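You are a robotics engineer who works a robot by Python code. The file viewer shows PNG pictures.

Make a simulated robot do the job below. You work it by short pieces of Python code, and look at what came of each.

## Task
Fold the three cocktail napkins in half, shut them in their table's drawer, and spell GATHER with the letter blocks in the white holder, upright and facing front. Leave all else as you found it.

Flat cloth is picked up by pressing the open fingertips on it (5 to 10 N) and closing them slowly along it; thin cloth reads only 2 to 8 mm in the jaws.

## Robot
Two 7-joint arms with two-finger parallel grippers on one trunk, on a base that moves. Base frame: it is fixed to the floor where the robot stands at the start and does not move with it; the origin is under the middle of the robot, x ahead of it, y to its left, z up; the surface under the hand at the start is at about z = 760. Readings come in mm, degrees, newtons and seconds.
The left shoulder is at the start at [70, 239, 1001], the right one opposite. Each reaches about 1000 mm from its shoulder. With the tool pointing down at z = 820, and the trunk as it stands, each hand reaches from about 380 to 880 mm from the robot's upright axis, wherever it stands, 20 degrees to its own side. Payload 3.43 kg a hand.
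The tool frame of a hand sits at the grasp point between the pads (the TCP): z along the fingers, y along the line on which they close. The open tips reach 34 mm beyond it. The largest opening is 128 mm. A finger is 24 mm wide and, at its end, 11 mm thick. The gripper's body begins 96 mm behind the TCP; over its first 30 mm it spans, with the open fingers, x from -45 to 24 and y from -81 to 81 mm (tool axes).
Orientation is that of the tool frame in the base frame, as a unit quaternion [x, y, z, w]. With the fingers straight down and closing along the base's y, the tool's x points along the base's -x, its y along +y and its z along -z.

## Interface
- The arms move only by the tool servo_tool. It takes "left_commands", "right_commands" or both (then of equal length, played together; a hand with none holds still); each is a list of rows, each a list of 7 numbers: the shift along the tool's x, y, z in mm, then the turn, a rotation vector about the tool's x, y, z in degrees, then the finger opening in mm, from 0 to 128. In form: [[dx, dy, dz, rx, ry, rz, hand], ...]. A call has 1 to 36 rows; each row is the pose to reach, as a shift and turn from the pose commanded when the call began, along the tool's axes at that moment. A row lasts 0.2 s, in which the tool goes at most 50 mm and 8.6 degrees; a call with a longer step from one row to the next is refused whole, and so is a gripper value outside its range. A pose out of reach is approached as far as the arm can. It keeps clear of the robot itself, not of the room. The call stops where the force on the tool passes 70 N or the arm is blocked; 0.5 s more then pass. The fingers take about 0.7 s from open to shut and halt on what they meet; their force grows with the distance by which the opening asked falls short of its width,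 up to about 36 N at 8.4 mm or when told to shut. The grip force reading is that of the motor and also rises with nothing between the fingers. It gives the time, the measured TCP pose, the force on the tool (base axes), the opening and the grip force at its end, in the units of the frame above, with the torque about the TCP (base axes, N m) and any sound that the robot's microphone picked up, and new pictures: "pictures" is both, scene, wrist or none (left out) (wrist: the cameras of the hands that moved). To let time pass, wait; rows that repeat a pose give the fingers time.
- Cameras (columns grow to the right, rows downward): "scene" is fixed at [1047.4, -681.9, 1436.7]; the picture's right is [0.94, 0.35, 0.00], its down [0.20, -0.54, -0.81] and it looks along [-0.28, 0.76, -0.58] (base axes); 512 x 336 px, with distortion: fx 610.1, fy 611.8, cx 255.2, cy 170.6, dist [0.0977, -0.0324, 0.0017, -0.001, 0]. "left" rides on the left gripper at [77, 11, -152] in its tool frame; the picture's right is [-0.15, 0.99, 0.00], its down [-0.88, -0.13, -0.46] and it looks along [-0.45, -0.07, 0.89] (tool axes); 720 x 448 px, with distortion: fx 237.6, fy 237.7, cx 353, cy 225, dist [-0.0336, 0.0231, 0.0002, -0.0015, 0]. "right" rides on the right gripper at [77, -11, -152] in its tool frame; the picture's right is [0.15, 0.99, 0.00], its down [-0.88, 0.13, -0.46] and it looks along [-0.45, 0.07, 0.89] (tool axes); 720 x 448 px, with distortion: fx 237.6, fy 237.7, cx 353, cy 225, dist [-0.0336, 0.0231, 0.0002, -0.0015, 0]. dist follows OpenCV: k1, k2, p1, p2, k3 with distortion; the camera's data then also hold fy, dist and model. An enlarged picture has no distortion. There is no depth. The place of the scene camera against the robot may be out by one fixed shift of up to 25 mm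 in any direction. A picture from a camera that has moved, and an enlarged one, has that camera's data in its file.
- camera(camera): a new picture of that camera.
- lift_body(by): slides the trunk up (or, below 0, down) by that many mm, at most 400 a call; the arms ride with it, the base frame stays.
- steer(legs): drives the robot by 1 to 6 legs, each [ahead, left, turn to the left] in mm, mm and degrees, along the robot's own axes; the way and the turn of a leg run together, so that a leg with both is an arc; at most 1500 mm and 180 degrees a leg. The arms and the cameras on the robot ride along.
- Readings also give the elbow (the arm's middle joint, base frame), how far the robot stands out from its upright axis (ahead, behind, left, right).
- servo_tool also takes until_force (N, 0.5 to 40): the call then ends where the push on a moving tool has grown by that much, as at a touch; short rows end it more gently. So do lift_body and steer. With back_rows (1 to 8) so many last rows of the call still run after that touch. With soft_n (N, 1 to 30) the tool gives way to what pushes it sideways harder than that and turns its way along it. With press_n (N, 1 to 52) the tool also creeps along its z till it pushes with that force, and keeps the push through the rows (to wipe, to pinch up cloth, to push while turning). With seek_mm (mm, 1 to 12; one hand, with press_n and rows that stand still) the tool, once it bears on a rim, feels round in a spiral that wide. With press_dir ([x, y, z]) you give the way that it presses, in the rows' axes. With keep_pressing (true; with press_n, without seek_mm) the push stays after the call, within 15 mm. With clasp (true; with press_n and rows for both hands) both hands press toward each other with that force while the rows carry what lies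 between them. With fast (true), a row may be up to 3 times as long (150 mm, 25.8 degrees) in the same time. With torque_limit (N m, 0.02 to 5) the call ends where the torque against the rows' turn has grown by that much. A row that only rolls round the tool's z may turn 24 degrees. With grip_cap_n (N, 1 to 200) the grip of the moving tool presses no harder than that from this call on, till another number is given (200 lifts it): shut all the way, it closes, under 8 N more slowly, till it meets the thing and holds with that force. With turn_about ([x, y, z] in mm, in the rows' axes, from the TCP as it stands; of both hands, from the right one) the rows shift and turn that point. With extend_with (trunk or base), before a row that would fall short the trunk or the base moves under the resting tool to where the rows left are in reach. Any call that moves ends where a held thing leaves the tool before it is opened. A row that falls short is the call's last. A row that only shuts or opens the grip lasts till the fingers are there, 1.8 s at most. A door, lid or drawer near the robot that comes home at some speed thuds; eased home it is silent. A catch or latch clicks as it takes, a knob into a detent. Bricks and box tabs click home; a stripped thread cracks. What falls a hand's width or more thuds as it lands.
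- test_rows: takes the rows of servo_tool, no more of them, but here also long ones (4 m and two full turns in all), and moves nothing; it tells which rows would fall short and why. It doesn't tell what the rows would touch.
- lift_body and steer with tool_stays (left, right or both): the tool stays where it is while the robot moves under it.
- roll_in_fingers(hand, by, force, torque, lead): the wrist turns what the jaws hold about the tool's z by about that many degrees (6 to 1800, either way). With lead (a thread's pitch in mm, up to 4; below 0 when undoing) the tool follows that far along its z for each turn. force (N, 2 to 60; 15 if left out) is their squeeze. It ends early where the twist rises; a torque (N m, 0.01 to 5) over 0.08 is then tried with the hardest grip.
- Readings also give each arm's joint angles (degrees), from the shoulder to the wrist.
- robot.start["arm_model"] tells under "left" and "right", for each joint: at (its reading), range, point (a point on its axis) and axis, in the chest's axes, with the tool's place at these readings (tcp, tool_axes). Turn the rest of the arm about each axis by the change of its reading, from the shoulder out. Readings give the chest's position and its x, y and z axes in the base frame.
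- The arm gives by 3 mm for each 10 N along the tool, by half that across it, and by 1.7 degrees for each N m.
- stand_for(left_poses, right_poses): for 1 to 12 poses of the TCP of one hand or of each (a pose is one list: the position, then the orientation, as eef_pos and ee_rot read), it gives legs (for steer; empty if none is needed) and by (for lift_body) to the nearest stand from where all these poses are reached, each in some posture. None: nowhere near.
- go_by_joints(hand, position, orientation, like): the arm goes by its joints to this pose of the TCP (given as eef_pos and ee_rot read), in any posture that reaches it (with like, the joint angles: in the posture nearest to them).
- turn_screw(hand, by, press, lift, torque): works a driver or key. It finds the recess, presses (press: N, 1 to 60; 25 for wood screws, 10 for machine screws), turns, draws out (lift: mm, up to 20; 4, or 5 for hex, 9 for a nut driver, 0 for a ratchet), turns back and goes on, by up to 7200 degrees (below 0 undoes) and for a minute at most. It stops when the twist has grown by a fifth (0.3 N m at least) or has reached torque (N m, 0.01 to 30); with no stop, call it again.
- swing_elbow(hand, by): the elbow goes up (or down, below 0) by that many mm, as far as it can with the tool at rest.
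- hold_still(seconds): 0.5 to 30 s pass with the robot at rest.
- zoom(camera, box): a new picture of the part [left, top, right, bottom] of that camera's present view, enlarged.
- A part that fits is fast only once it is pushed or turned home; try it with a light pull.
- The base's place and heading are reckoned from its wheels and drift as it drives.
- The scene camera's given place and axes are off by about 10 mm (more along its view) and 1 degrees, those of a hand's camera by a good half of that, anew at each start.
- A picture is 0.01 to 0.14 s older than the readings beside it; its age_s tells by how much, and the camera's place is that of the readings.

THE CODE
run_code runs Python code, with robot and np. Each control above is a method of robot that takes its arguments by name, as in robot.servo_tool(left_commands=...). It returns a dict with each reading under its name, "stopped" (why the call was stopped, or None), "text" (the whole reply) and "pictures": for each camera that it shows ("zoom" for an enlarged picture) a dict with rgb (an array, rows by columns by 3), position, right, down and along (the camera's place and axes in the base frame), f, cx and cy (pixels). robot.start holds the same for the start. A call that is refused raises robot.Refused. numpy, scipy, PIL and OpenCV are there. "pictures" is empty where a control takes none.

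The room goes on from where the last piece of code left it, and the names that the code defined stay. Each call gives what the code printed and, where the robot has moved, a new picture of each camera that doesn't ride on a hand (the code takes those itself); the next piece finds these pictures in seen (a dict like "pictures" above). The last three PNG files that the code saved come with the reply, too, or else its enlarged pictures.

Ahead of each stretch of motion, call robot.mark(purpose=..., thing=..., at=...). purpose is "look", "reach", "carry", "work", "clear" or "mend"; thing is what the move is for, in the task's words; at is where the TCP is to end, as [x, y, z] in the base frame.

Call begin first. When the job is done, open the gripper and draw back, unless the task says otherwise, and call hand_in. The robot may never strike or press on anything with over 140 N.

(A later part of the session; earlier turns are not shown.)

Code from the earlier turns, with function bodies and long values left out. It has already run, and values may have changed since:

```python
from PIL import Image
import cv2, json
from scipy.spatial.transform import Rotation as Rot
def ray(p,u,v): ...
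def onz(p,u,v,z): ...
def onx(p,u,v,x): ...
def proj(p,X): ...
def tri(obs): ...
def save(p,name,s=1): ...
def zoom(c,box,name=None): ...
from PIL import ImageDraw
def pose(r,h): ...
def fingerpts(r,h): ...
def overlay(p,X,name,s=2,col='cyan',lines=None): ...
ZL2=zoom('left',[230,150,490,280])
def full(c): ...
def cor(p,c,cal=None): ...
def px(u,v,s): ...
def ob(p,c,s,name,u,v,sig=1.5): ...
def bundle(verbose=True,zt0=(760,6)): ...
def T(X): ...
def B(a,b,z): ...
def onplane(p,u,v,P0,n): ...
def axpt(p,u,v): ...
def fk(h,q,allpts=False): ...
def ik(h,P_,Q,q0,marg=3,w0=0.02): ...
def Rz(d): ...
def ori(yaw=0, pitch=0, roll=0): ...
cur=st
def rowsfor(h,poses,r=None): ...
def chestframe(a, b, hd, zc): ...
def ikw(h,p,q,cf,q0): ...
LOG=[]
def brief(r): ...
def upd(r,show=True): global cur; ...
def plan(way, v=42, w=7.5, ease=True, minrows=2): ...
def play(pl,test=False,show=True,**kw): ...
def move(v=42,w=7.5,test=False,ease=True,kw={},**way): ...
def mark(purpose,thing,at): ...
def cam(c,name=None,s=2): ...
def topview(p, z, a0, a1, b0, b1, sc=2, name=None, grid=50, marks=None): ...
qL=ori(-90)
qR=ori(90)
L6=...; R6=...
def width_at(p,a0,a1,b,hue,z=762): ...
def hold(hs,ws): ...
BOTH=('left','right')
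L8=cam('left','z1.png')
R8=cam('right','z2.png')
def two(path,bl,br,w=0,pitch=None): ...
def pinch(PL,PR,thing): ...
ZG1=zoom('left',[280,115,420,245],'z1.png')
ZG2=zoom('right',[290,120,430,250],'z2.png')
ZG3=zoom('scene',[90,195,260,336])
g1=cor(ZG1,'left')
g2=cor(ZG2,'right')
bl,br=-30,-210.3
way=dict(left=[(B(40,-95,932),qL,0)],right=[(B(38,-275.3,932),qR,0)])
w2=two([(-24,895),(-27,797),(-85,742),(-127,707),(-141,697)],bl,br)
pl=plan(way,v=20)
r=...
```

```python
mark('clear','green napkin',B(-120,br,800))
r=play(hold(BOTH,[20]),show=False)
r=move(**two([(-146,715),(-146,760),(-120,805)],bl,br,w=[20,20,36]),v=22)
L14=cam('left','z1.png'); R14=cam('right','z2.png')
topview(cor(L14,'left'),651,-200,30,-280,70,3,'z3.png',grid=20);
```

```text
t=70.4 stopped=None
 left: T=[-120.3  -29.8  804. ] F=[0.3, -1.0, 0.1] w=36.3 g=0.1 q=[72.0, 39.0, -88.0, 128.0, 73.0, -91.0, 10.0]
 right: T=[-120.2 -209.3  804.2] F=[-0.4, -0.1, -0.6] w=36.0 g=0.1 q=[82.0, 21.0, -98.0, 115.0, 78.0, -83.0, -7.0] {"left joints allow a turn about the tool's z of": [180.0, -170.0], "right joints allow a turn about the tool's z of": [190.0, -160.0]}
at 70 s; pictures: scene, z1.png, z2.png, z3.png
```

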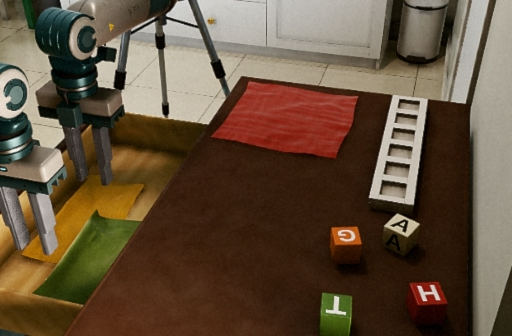

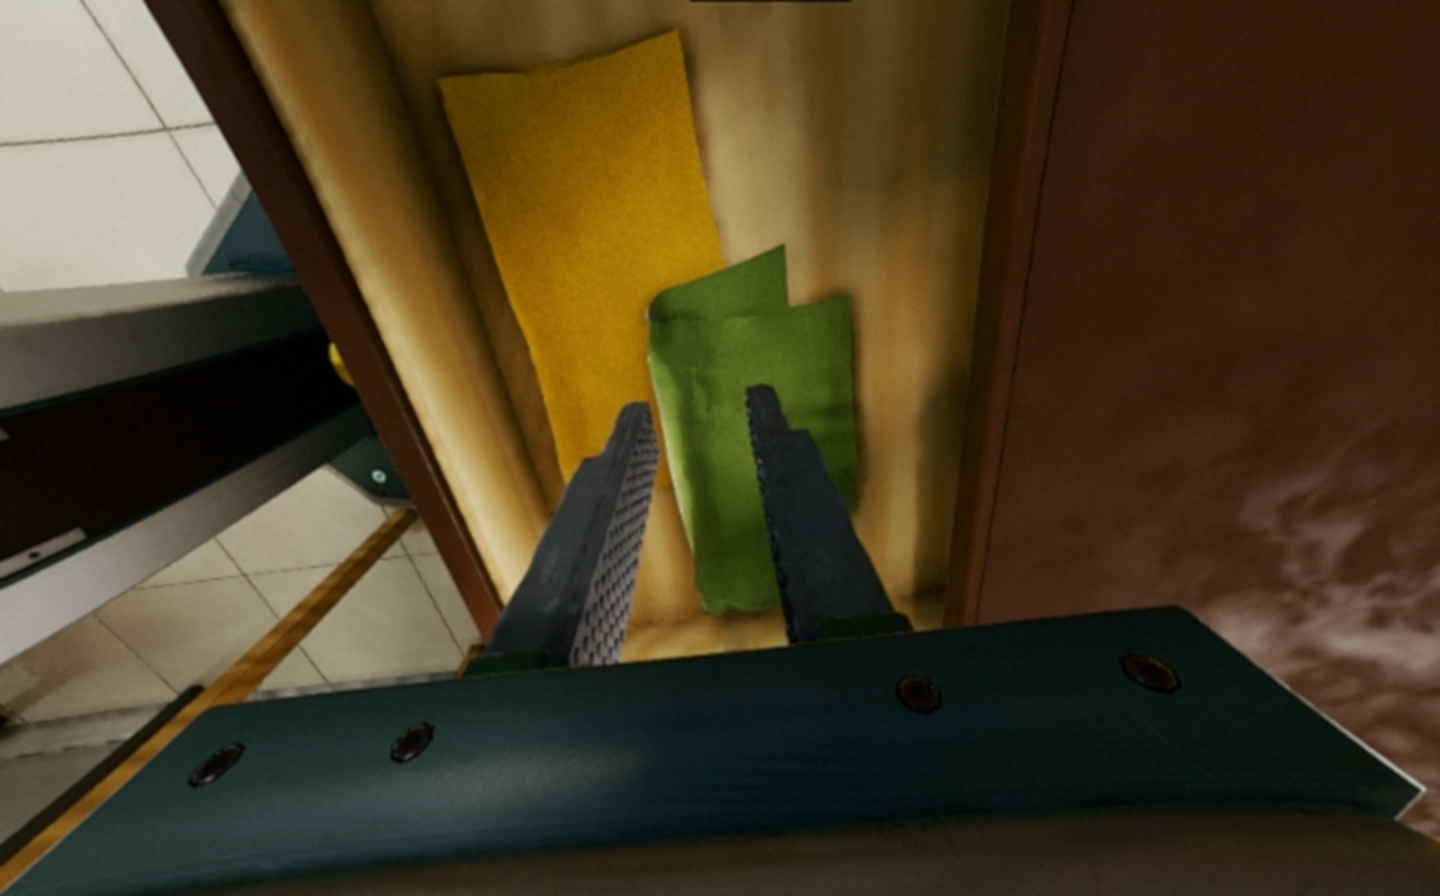

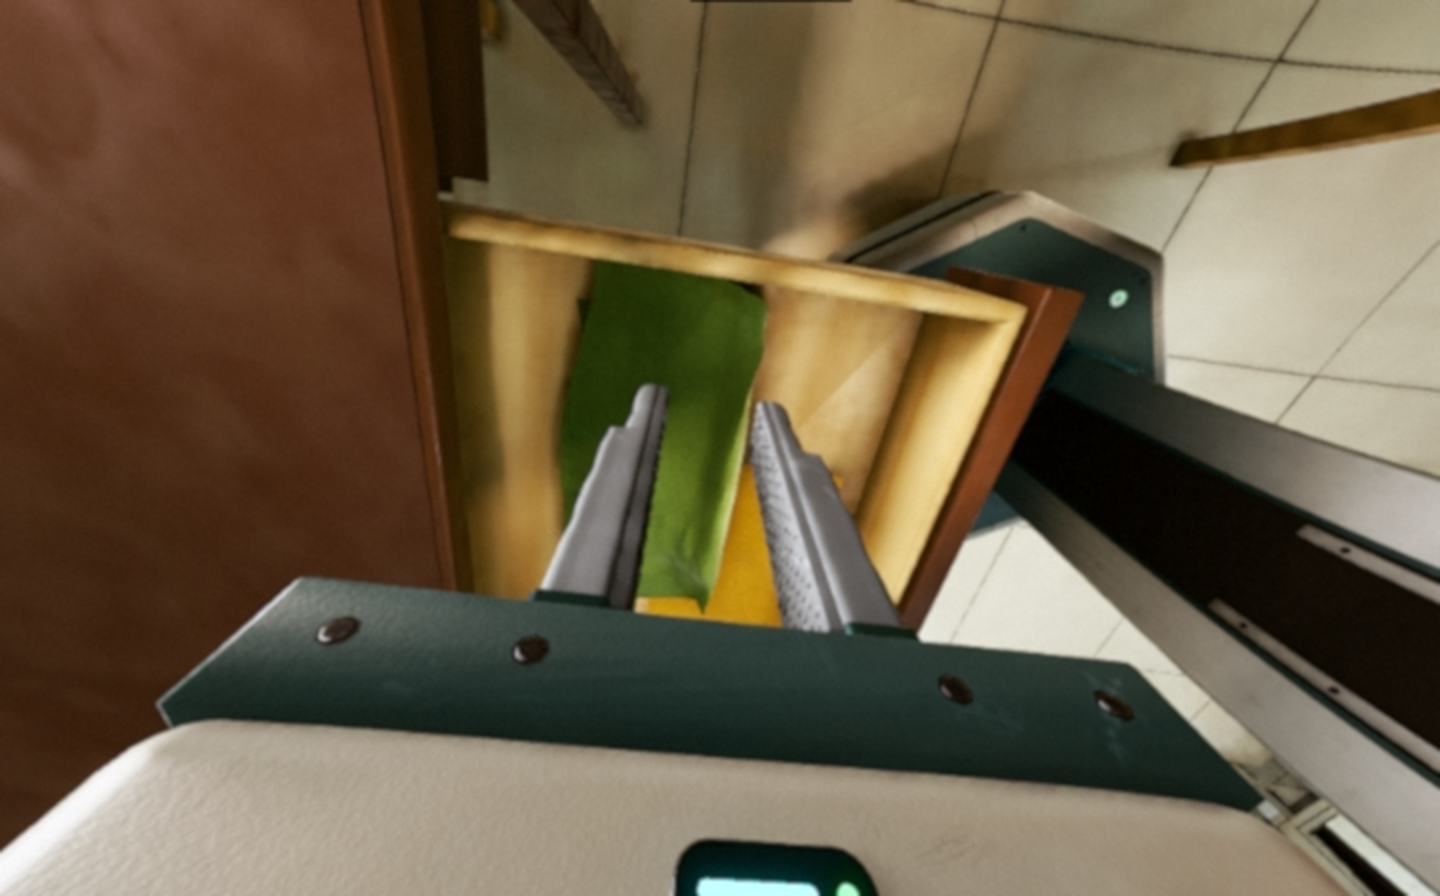

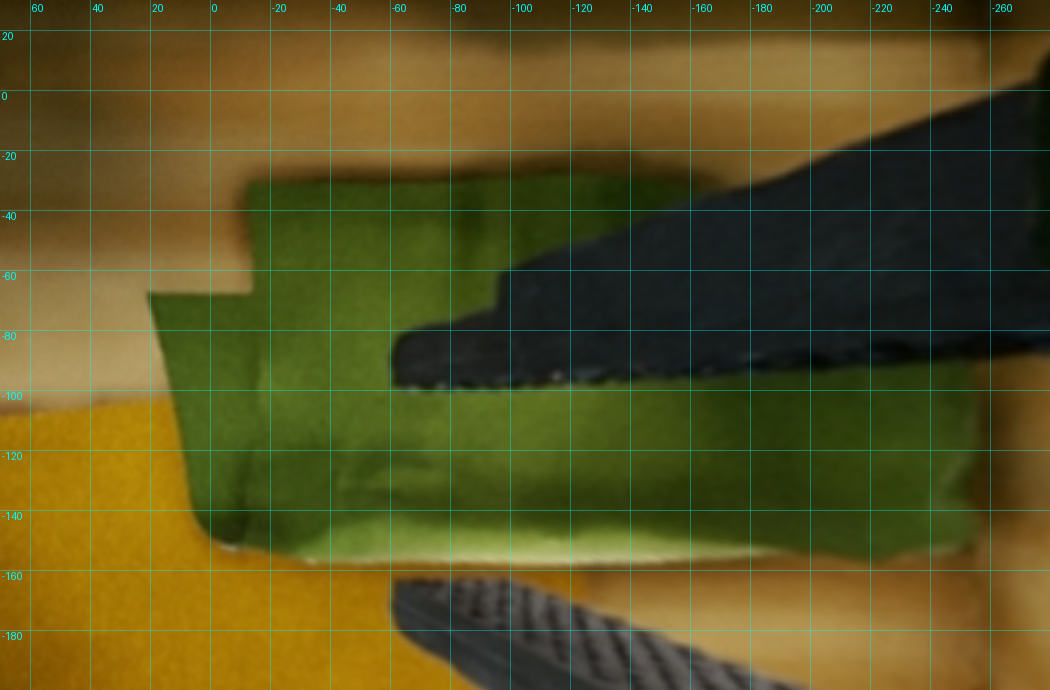

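```python
q0=ori(0); CP=(-43,-40)
mark('mend','green napkin',B(*CP,682))
pl=plan(dict(left=[(B(-75,-34,775),ori(-35),32),(B(-46,-40,730),ori(-3),32),(B(*CP,689),q0,32)]),v=25); r=play(pl,test=True)
if 'short' not in r['text']:
    r=play(pl)
    r=play(hold(['left'],[32]*6),press_n=7)
    L15=cam('left','z1.png'); R15=cam('right','z2.png'); print(cur['left_ee_rot'],(q0.inv()*pose(cur,'left')[1]).as_rotvec(degrees=True).round(2).tolist(),cur['left_ft_torque'])
```

```text
15 rows: every row is in reach
t=73.8 stopped=None
 left: T=[-42.  -40.1 689.6] F=[0.3, -1.4, 0.4] w=33.3 g=0.1 q=[58.0, 35.0, -82.0, 107.0, 62.0, -88.0, 82.0]
 right: T=[-119.8 -209.7  804.6] F=[-0.7, -0.5, -0.3] w=36.0 g=0.0 q=[82.0, 21.0, -98.0, 115.0, 78.0, -83.0, -7.0] {"left joints allow a turn about the tool's z of": [260.0, -110.0]}
t=75.2 stopped=None
 left: T=[-42.3 -40.8 681.8] F=[-0.1, -1.1, 7.0] w=30.4 g=0.0 q=[57.0, 35.0, -82.0, 106.0, 61.0, -87.0, 81.0]
 right: T=[-120.1 -209.8  804.8] F=[-0.2, -0.5, -0.6] w=36.0 g=0.1 q=[82.0, 21.0, -98.0, 115.0, 78.0, -83.0, -7.0] {'left_mean force': [0.27, -1.1, 2.17], 'right_mean force': [-0.39, -0.34, -0.55], "left joints allow a turn about the tool's z of": [260.0, -110.0]}
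[-0.027, 1.0, 0.001, -0.001] [-0.12, 0.11, 0.31] [0.17, 0.03, -0.01]
at 75 s; pictures: scene, z1.png, z2.png
```

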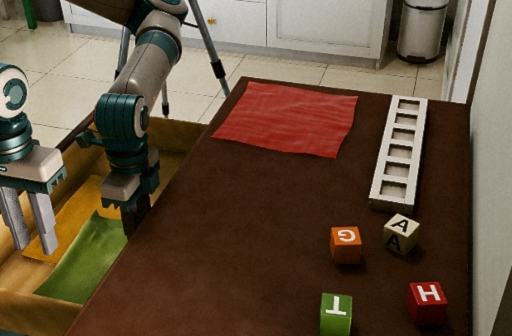

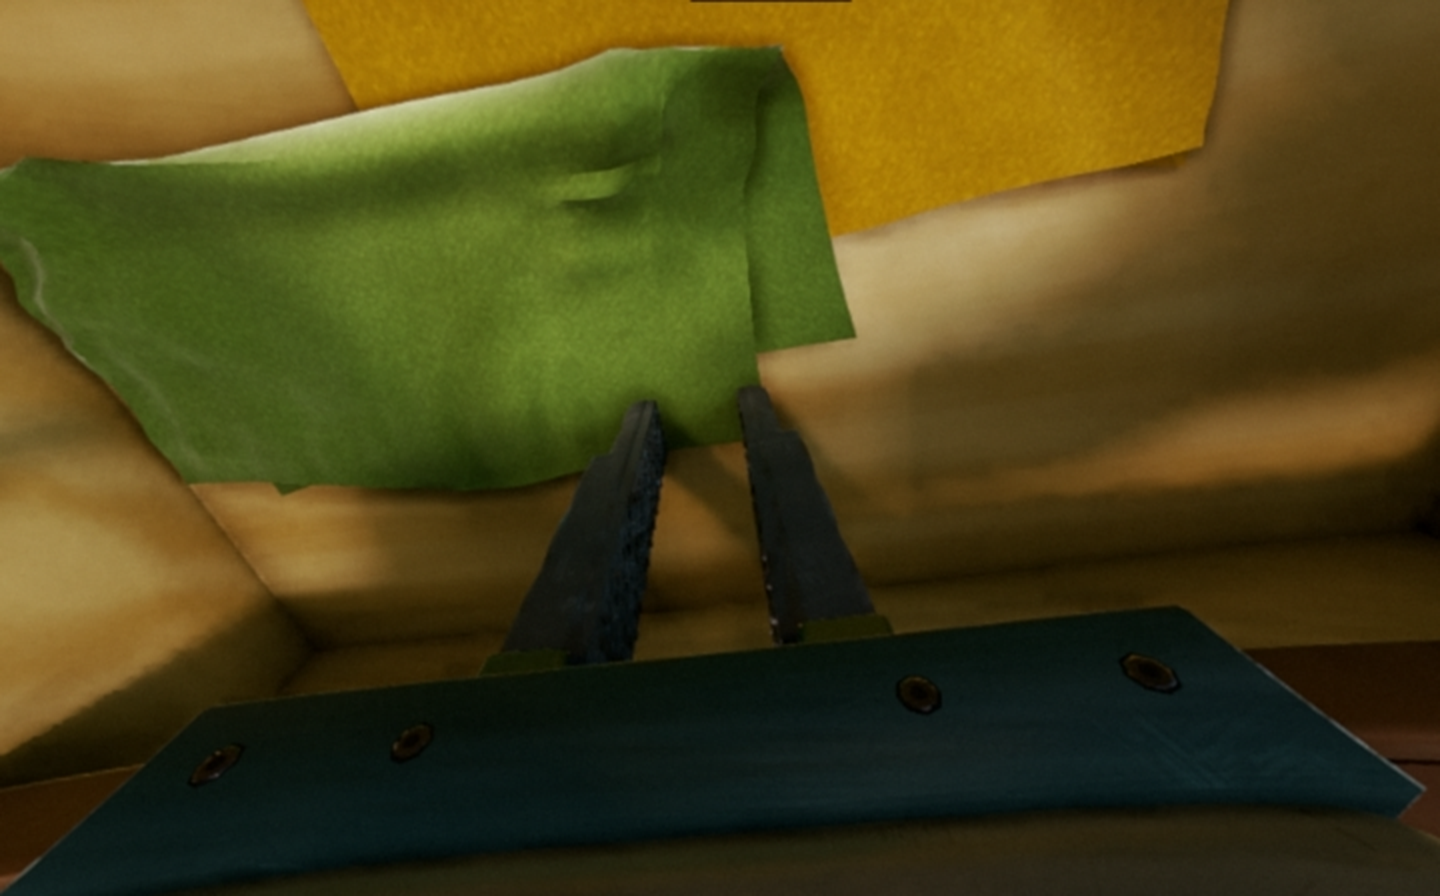

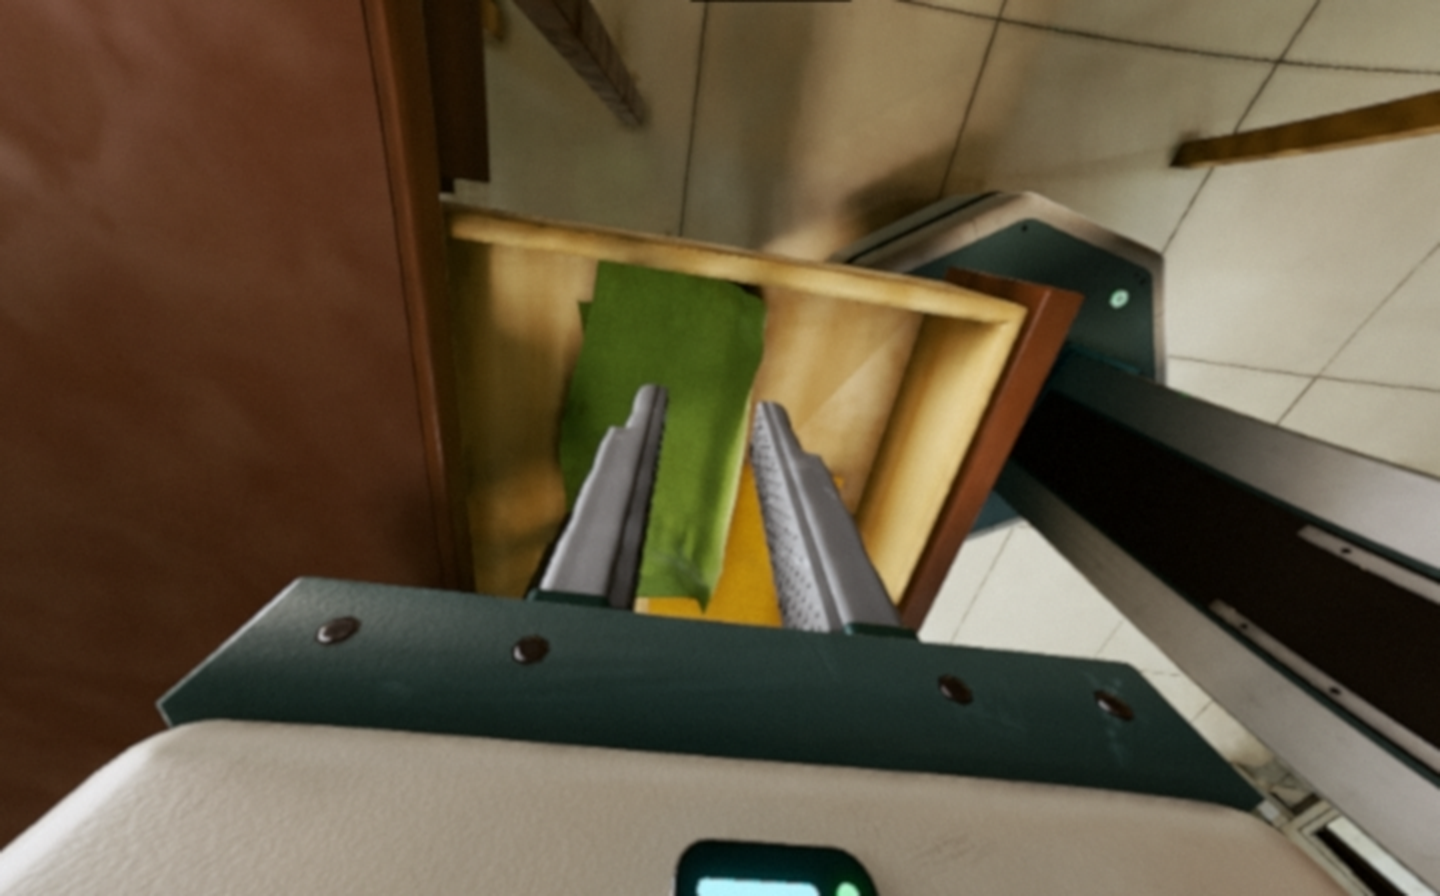

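```python
l=cor(L15,'left')
print('bottom L',T(onz(l,*px(856,337,2),648)),'bottom R',T(onz(l,*px(283,494,2),648)),'top R',T(onz(l,*px(190,483,2),650)))
t0=cur['time_s']
r=play(hold(['left'],[25,20,15,10,5,0,0]),press_n=7)
L16=cam('left','z1.png')
```

```text
bottom L [-67.3  20.  648. ] bottom R [ -36.8 -223.1  648. ] top R [ -48.5 -255.   650. ]
t=78.1 stopped=None
 left: T=[-42.5 -40.8 681.8] F=[0.5, -2.7, 7.6] w=0.0 g=25.2 q=[57.0, 35.0, -82.0, 106.0, 61.0, -87.0, 82.0]
 right: T=[-120.  -209.9  804.8] F=[-0.5, -0.3, -0.6] w=36.0 g=0.1 q=[82.0, 21.0, -98.0, 115.0, 78.0, -83.0, -7.0] {'left_mean force': [0.52, -2.28, 7.0], 'right_mean force': [-0.42, -0.31, -0.52], "left joints allow a turn about the tool's z of": [260.0, -110.0]}
at 78 s; pictures: scene, z1.png
```

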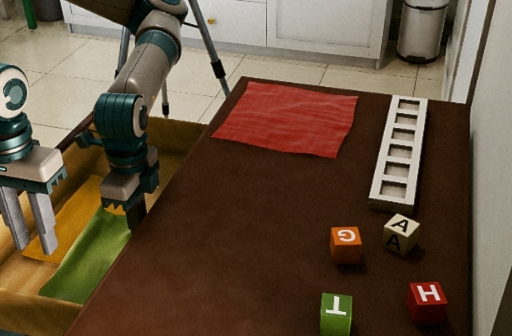

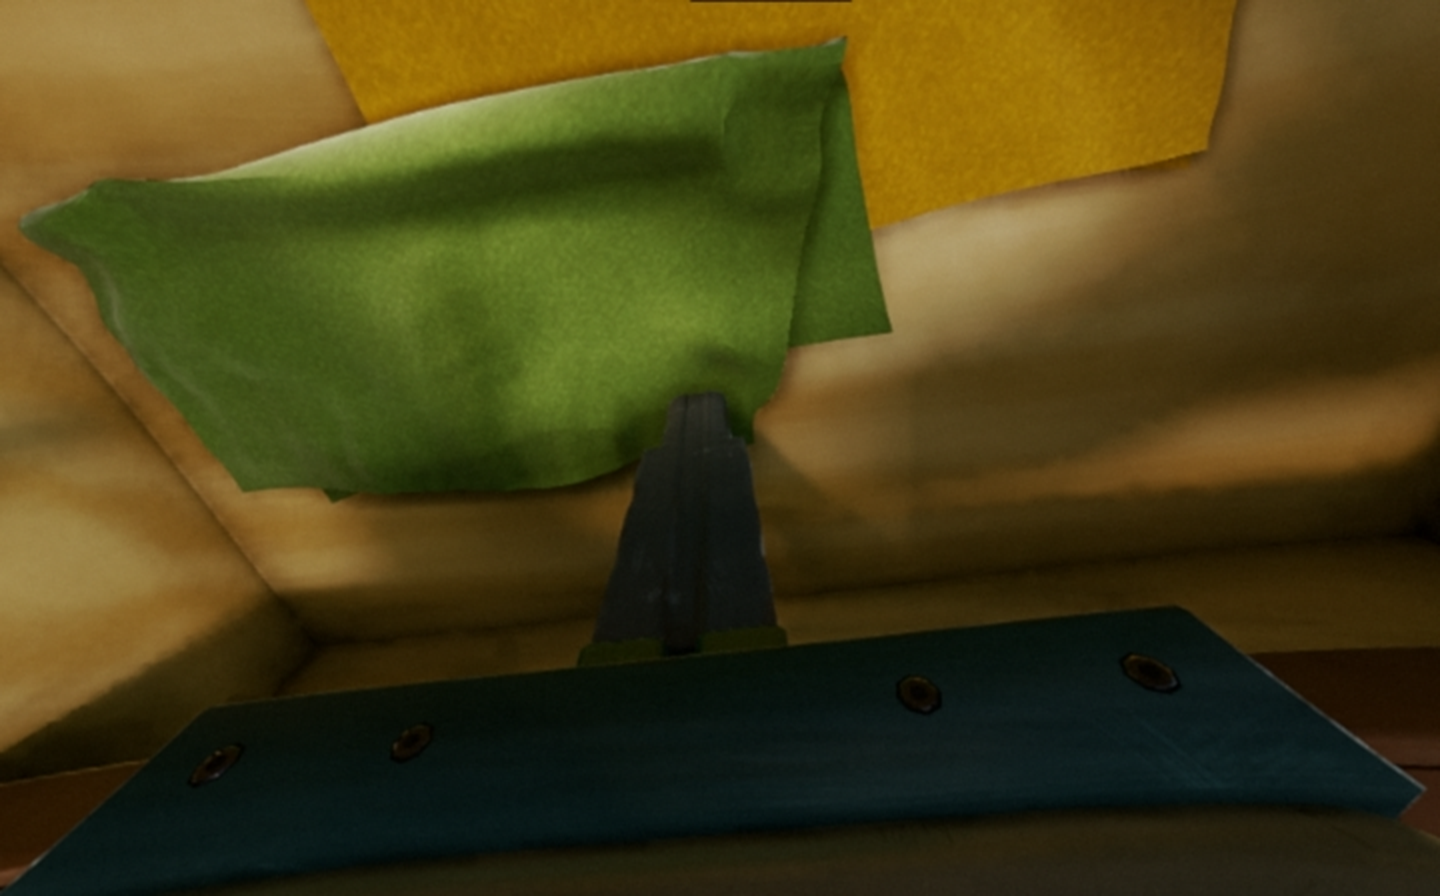

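```python
for e in LOG:
    if e['time_s'] in (28.1,57.3,47.9,78.1):
        print(e['time_s'],[x for x in e['text'].split('\n') if any(k in x for k in('rot','torque','width','gripper_f','stop','row','felt','press'))])
        for h in BOTH:
            qq=Rot.from_quat(e[h+'_ee_rot']); print('   ',h,'z of tool y',round(float(qq.apply([0,1,0])[2]),4))
ZP=zoom('left',[290,150,460,260],'z1.png')
topview(cor(L16,'left'),650,-190,10,-280,70,3,'z3.png',grid=20);
ZQ=zoom('scene',[20,180,180,320]); save(ZQ,'z2.png',2)
```

```text
28.1 ['left_ee_rot: [0.69, 0.724, 0.001, 0.001]', 'left_ft_torque: [0.25, 0.07, 0.01]', 'left_width: 2.0', 'left_gripper_force: 30.0', 'right_ee_rot: [0.728, -0.685, 0.001, 0.001]', 'right_ft_torque: [0.08, 0.05, 0.04]', 'right_width: 2.0', 'right_gripper_force: 33.7']
    left z of tool y 0.0028
    right z of tool y 0.0001
47.9 ['left_ee_rot: [0.685, 0.728, 0.001, 0.0]', 'left_ft_torque: [0.23, 0.21, -0.03]', 'left_width: 51.5', 'left_gripper_force: 0.1', 'right_ee_rot: [0.728, -0.686, 0.001, -0.001]', 'right_ft_torque: [-0.01, 0.19, 0.05]', 'right_width: 51.8', 'right_gripper_force: 0.0']
    left z of tool y 0.0015
    right z of tool y -0.0028
57.3 ['left_ee_rot: [0.686, 0.728, 0.001, -0.001]', 'left_ft_torque: [0.28, 0.21, 0.0]', 'left_width: 6.9', 'left_gripper_force: 3.6', 'right_ee_rot: [0.728, -0.686, -0.001, -0.002]', 'right_ft_torque: [0.0, 0.12, 0.03]', 'right_width: 2.0', 'right_gripper_force: 31.9']
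    left z of tool y 0.0001
    right z of tool y -0.0015
78.1 ['left_ee_rot: [-0.031, 1.0, -0.001, 0.004]', 'left_ft_torque: [0.12, 0.15, 0.0]', 'left_width: 0.0', 'left_gripper_force: 25.2', 'right_ee_rot: [0.728, -0.685, -0.001, -0.001]', 'right_ft_torque: [0.03, -0.08, -0.01]', 'right_width: 36.0', 'right_gripper_force: 0.1']
    left z of tool y -0.0022
    right z of tool y -0.0001
at 78 s; pictures: z1.png, z3.png, z2.png
```

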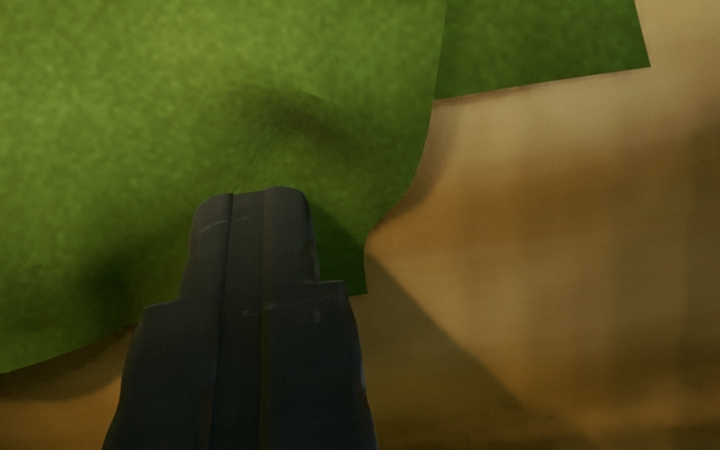

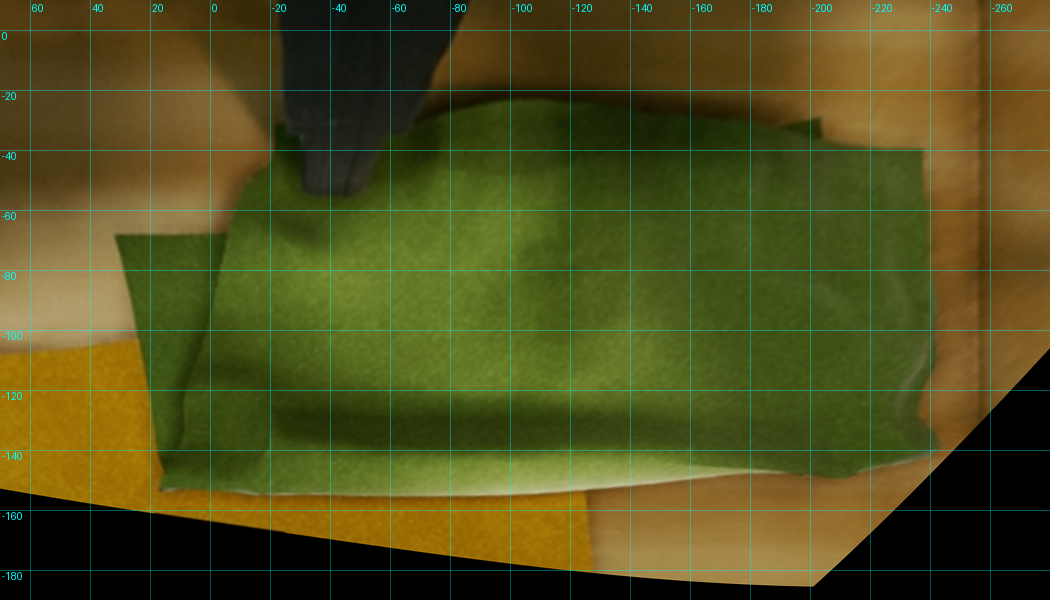

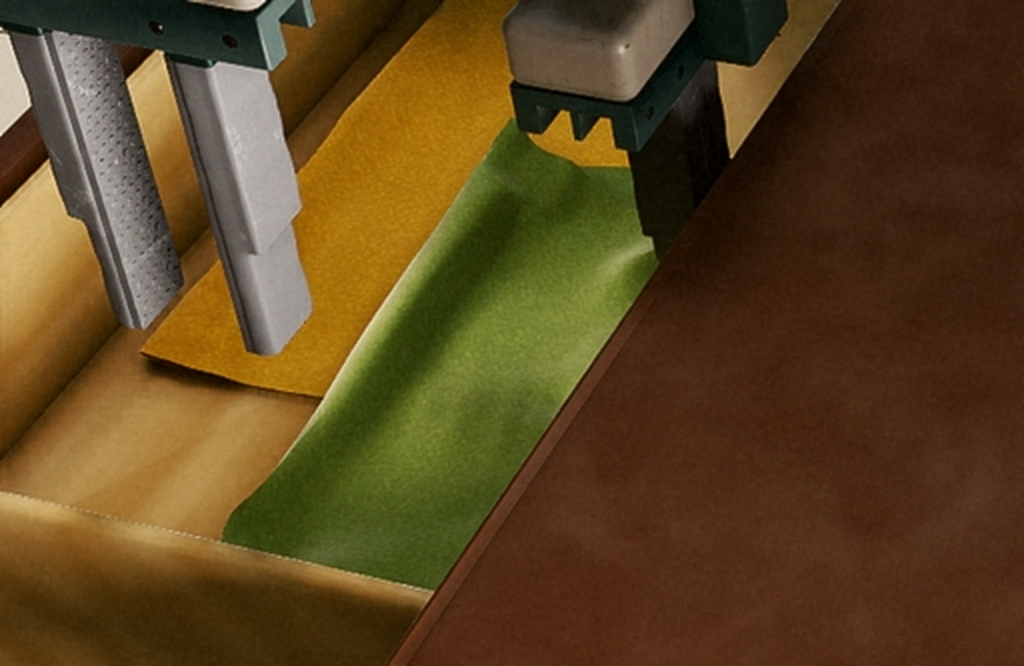

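```python
import matplotlib; matplotlib.use('Agg'); import matplotlib.pyplot as plt
fig,ax=plt.subplots(4,1,figsize=(14,11))
def edge_profile(p,z,a0,a1,b0,b1,axis,ch):
    im,_=topview(p,z,a0,a1,b0,b1,6,grid=0); f=im.astype(float); s=ch(f)
    if axis==1: s=s.T
    s=cv2.GaussianBlur(s,(0,0),1.5); g=np.abs(np.diff(s,axis=0))**3
    pos=(g*np.arange(len(g))[:,None]).sum(0)/g.sum(0)/6
    t=(b1 if axis==0 else a1)-np.arange(len(pos))/6
    return t,pos
from scipy.ndimage import gaussian_filter1d as gf
redch=lambda f:f[...,0]-1.5*f[...,1]
for k,(p,args) in enumerate([(cor(ZL2,'left'),(762,15,42,172,345,0,redch)),(cor(L6,'left'),(762,28,270,150,180,1,redch)),(cor(L6,'left'),(762,30,272,112,140,1,lambda f:f[...,1])),(cor(R6,'right'),(762,30,272,-180,-150,1,lambda f:f[...,1]))]):
    t,pos=edge_profile(p,*args); ax[k].plot(t,gf(pos,10,order=1)*6); ax[k].set_xticks(np.arange(round(t.min(),-1),t.max(),10)); ax[k].grid()
plt.tight_layout(); plt.savefig('z1.png'); plt.close()
```

```text
Traceback (most recent call last):
  File "code34", line 2, in <module>
    import matplotlib; matplotlib.use('Agg'); import matplotlib.pyplot as plt
    ^^^^^^^^^^^^^^^^^
ModuleNotFoundError: No module named 'matplotlib'
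at 78 s; pictures: none, as the robot has not moved
```

```python
from scipy.ndimage import gaussian_filter1d as gf
def edge_profile(p,z,a0,a1,b0,b1,axis,ch):
    im,_=topview(p,z,a0,a1,b0,b1,6,grid=0); f=im.astype(float); s=ch(f)
    if axis==1: s=s.T
    s=cv2.GaussianBlur(s,(0,0),1.5); g=np.abs(np.diff(s,axis=0))**3
    pos=(g*np.arange(len(g))[:,None]).sum(0)/g.sum(0)/6
    t=(b1 if axis==0 else a1)-np.arange(len(pos))/6
    return t,pos
redch=lambda f:f[...,0]-1.5*f[...,1]
I=Image.new('RGB',(1400,1000),'white'); d=ImageDraw.Draw(I)
for k,(p,args) in enumerate([(cor(ZL2,'left'),(762,15,42,172,345,0,redch)),(cor(L6,'left'),(762,28,270,150,180,1,redch)),(cor(L6,'left'),(762,30,272,112,140,1,lambda f:f[...,1])),(cor(R6,'right'),(762,30,272,-180,-150,1,lambda f:f[...,1]))]):
    t,pos=edge_profile(p,*args); sl=gf(pos,12,order=1)*6; t0=t.min()
    d.line([((x-t0)*5.5,125+250*k-y*500) for x,y in zip(t,sl)],fill='black',width=2)
    for x in np.arange(np.ceil(t0/10)*10,t.max(),10): d.line([((x-t0)*5.5,250*k+20),((x-t0)*5.5,250*k+230)],fill=(200,200,255)); d.text(((x-t0)*5.5,250*k+5),str(int(x)),fill='blue')
I.save('z1.png')
```

```text
at 78 s; pictures: z1.png
```

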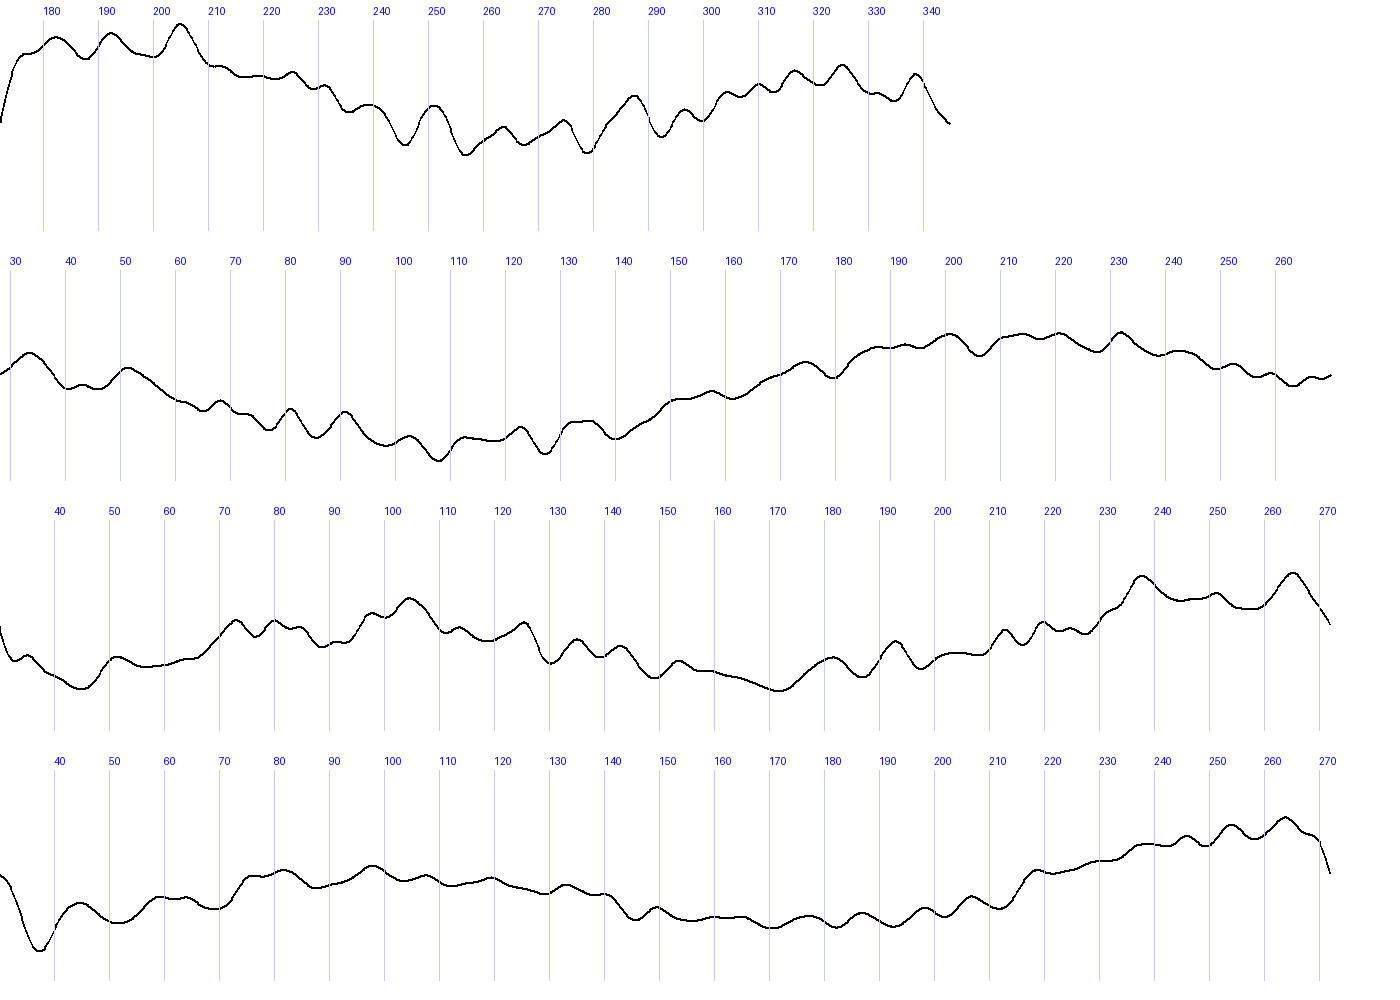

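```python
mark('mend','green napkin',B(-38,-45,682))
r=move(left=[(B(-42,-41,694),q0,0),(B(-38,-45,699),q0,54)],v=8)
L17=cam('left','z1.png')
topview(cor(L17,'left'),650,-190,10,-280,70,3,'z3.png',grid=20);
```

```text
t=79.3 stopped=None
 left: T=[-37.9 -43.9 696.4] F=[0.2, -1.1, -0.4] w=54.5 g=0.0 q=[58.0, 34.0, -81.0, 106.0, 63.0, -88.0, 81.0]
 right: T=[-119.8 -209.7  804.8] F=[-0.4, -0.2, -0.5] w=36.0 g=0.0 q=[82.0, 21.0, -98.0, 115.0, 78.0, -83.0, -7.0] {"left joints allow a turn about the tool's z of": [260.0, -110.0]}
at 79 s; pictures: scene, z1.png, z3.png
```

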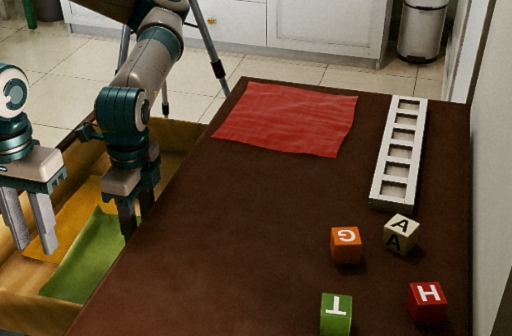

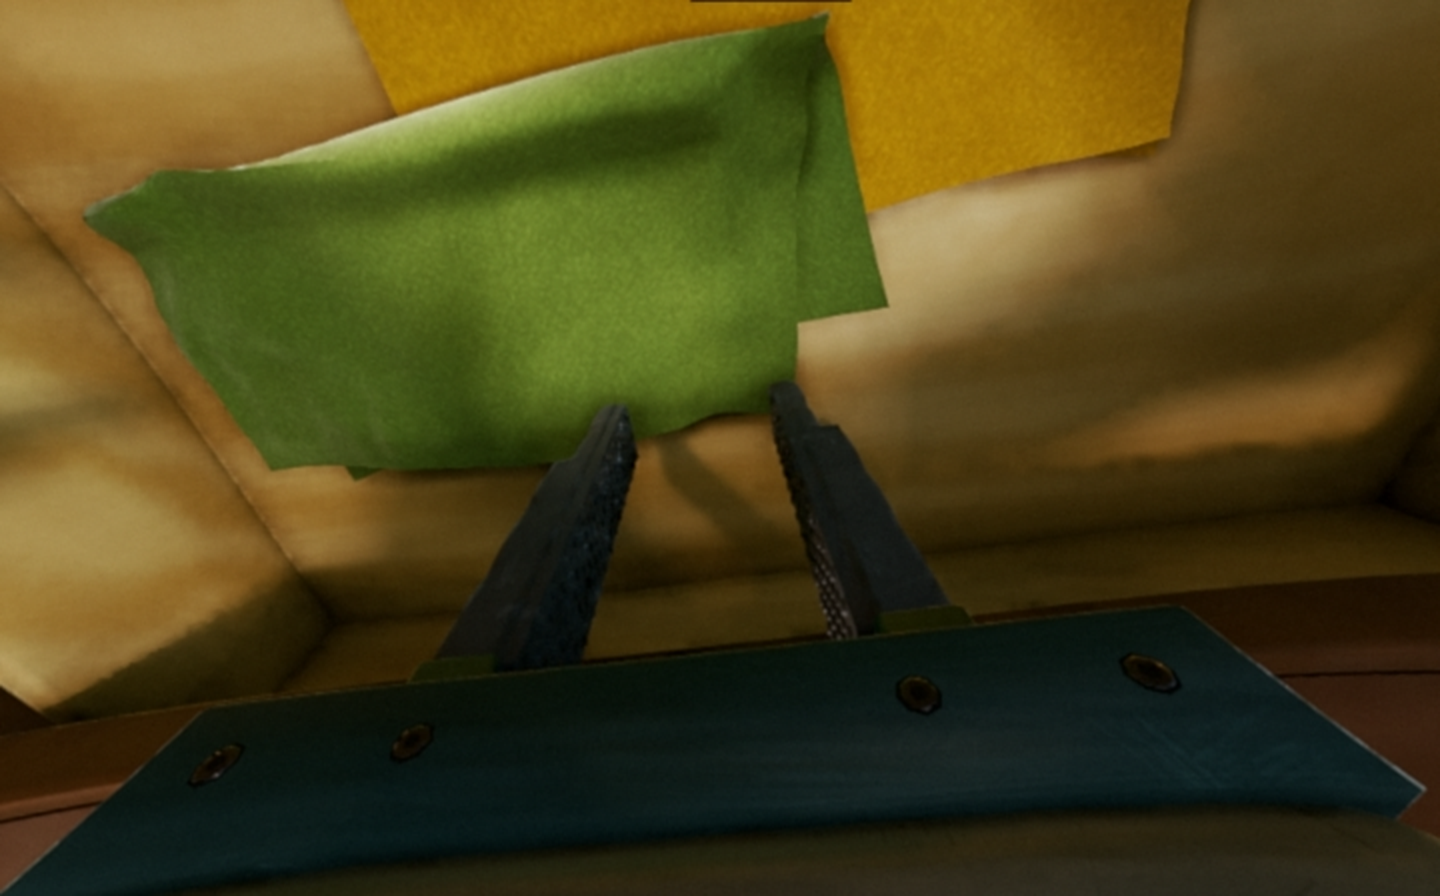

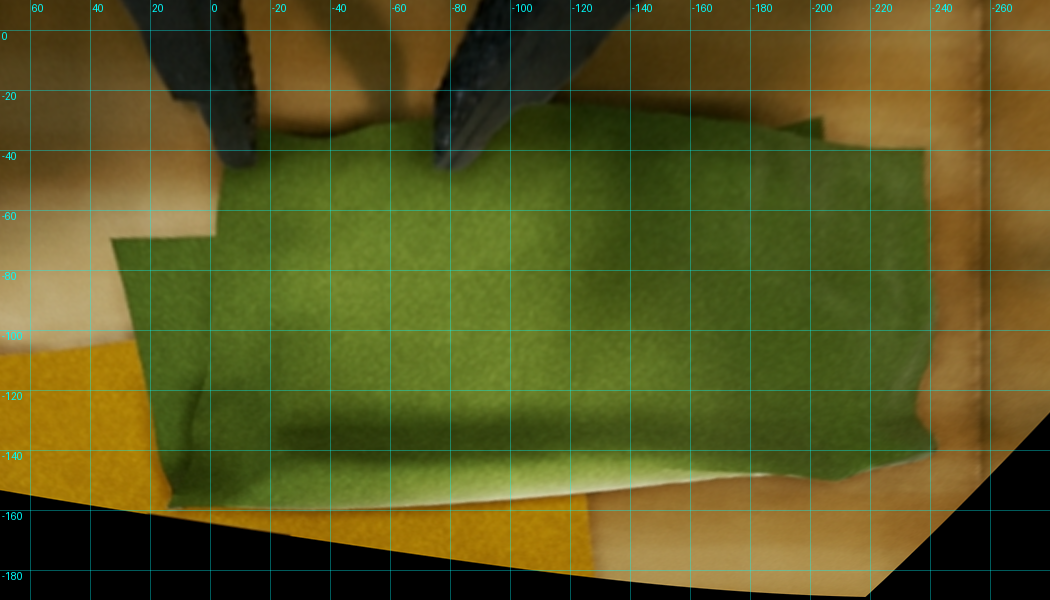

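```python
r=move(left=[(B(-41,-50,686),q0,54)],v=8,kw=dict(show=False))
r=play(hold(['left'],[54]*5),press_n=8)
r=play(hold(['left'],[49,44,39,34,29,24,19,14,7,0,0]),press_n=8)
L18=cam('left','z1.png')
ZP=zoom('left',[290,150,460,260],'z2.png')
```

```text
t=81.5 stopped=None
 left: T=[-40.9 -50.6 681.7] F=[-0.7, -0.7, 9.9] w=54.1 g=0.1 q=[57.0, 34.0, -81.0, 105.0, 61.0, -87.0, 82.0]
 right: T=[-120.2 -209.8  804.8] F=[-0.5, -0.2, -0.4] w=36.0 g=0.0 q=[82.0, 21.0, -98.0, 115.0, 78.0, -83.0, -7.0] {'left_mean force': [0.6, -0.52, 4.13], 'right_mean force': [-0.45, -0.28, -0.53], "left joints allow a turn about the tool's z of": [260.0, -110.0]}
t=90.5 stopped=None
 left: T=[-40.8 -51.3 681.9] F=[1.1, -2.9, 8.6] w=2.6 g=3.8 q=[57.0, 34.0, -81.0, 105.0, 61.0, -87.0, 82.0]
 right: T=[-120.  -209.9  804.8] F=[-0.5, -0.4, -0.5] w=36.0 g=0.1 q=[82.0, 21.0, -98.0, 115.0, 78.0, -83.0, -7.0] {'left_mean force': [1.05, -2.29, 8.25], 'right_mean force': [-0.44, -0.26, -0.51], "left joints allow a turn about the tool's z of": [260.0, -110.0]}
at 91 s; pictures: scene, z1.png, z2.png
```

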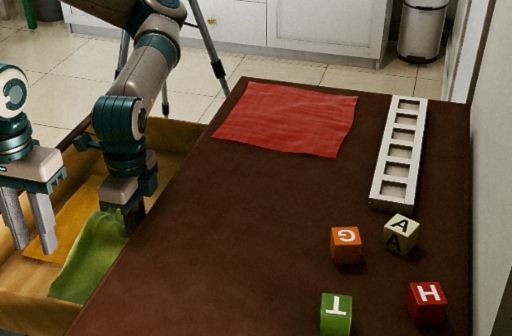

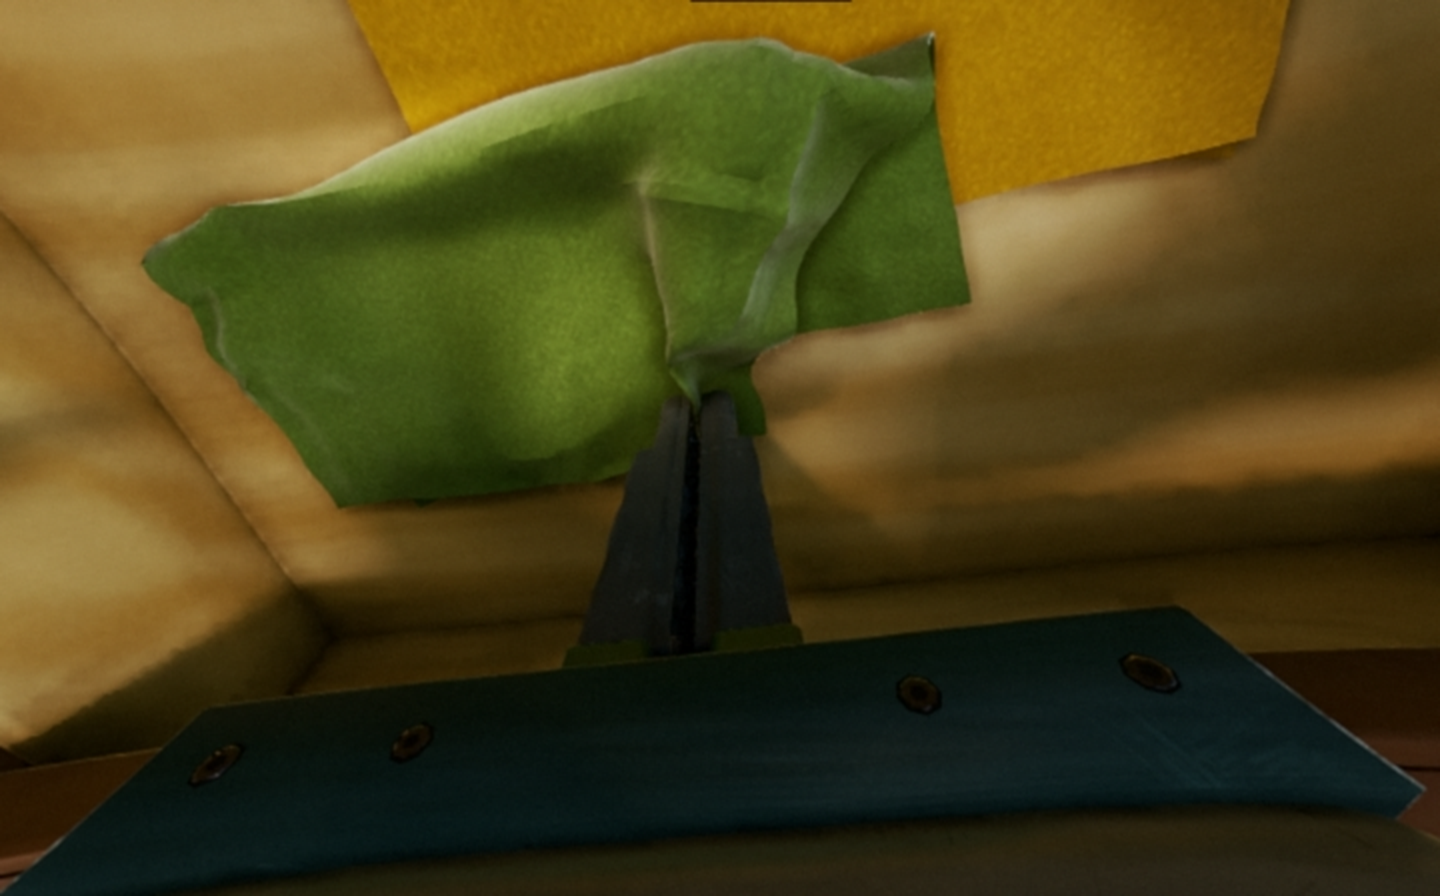

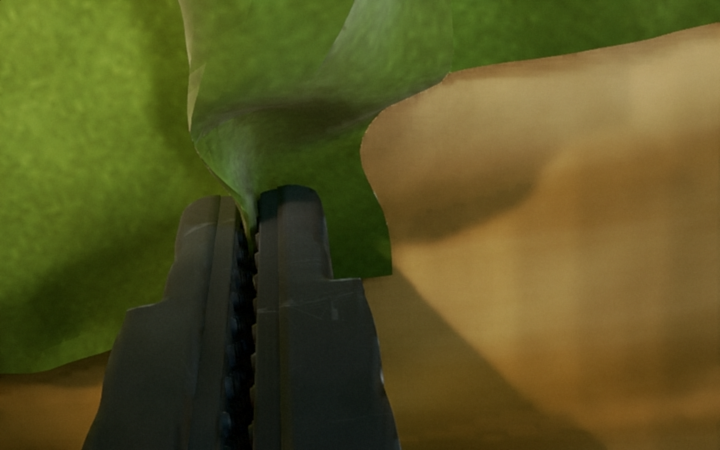

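```python
mark('mend','green napkin',B(-85,-30,750))
r=play(hold(['left'],[0,0]),show=True)
r=move(left=[(B(-48,-47,705),ori(2),0),(B(-85,-25,752),ori(8),0)],v=12)
L19=cam('left','z1.png'); ZQ=zoom('scene',[20,170,180,320]); save(ZQ,'z2.png',2); R19=cam('right','z3.png')
```

```text
t=91.0 stopped=None
 left: T=[-40.8 -51.3 681.9] F=[1.2, -2.8, 8.5] w=2.6 g=4.3 q=[57.0, 34.0, -81.0, 105.0, 61.0, -87.0, 82.0]
 right: T=[-120.  -209.9  804.8] F=[-0.2, -0.4, -0.8] w=36.0 g=0.1 q=[82.0, 21.0, -98.0, 115.0, 78.0, -83.0, -7.0] {'left_mean force': [1.24, -2.83, 8.48], 'right_mean force': [-0.43, -0.27, -0.48], "left joints allow a turn about the tool's z of": [260.0, -110.0]}
t=93.3 stopped=None
 left: T=[-84.3 -24.  749.1] F=[0.2, -1.3, 0.6] w=2.0 g=36.2 q=[58.0, 38.0, -77.0, 119.0, 65.0, -95.0, 96.0]
 right: T=[-119.8 -209.7  804.7] F=[-0.3, -0.1, -0.4] w=36.0 g=0.2 q=[82.0, 21.0, -98.0, 115.0, 78.0, -83.0, -7.0] {"left joints allow a turn about the tool's z of": [280.0, -80.0]}
at 93 s; pictures: scene, z1.png, z2.png, z3.png
```

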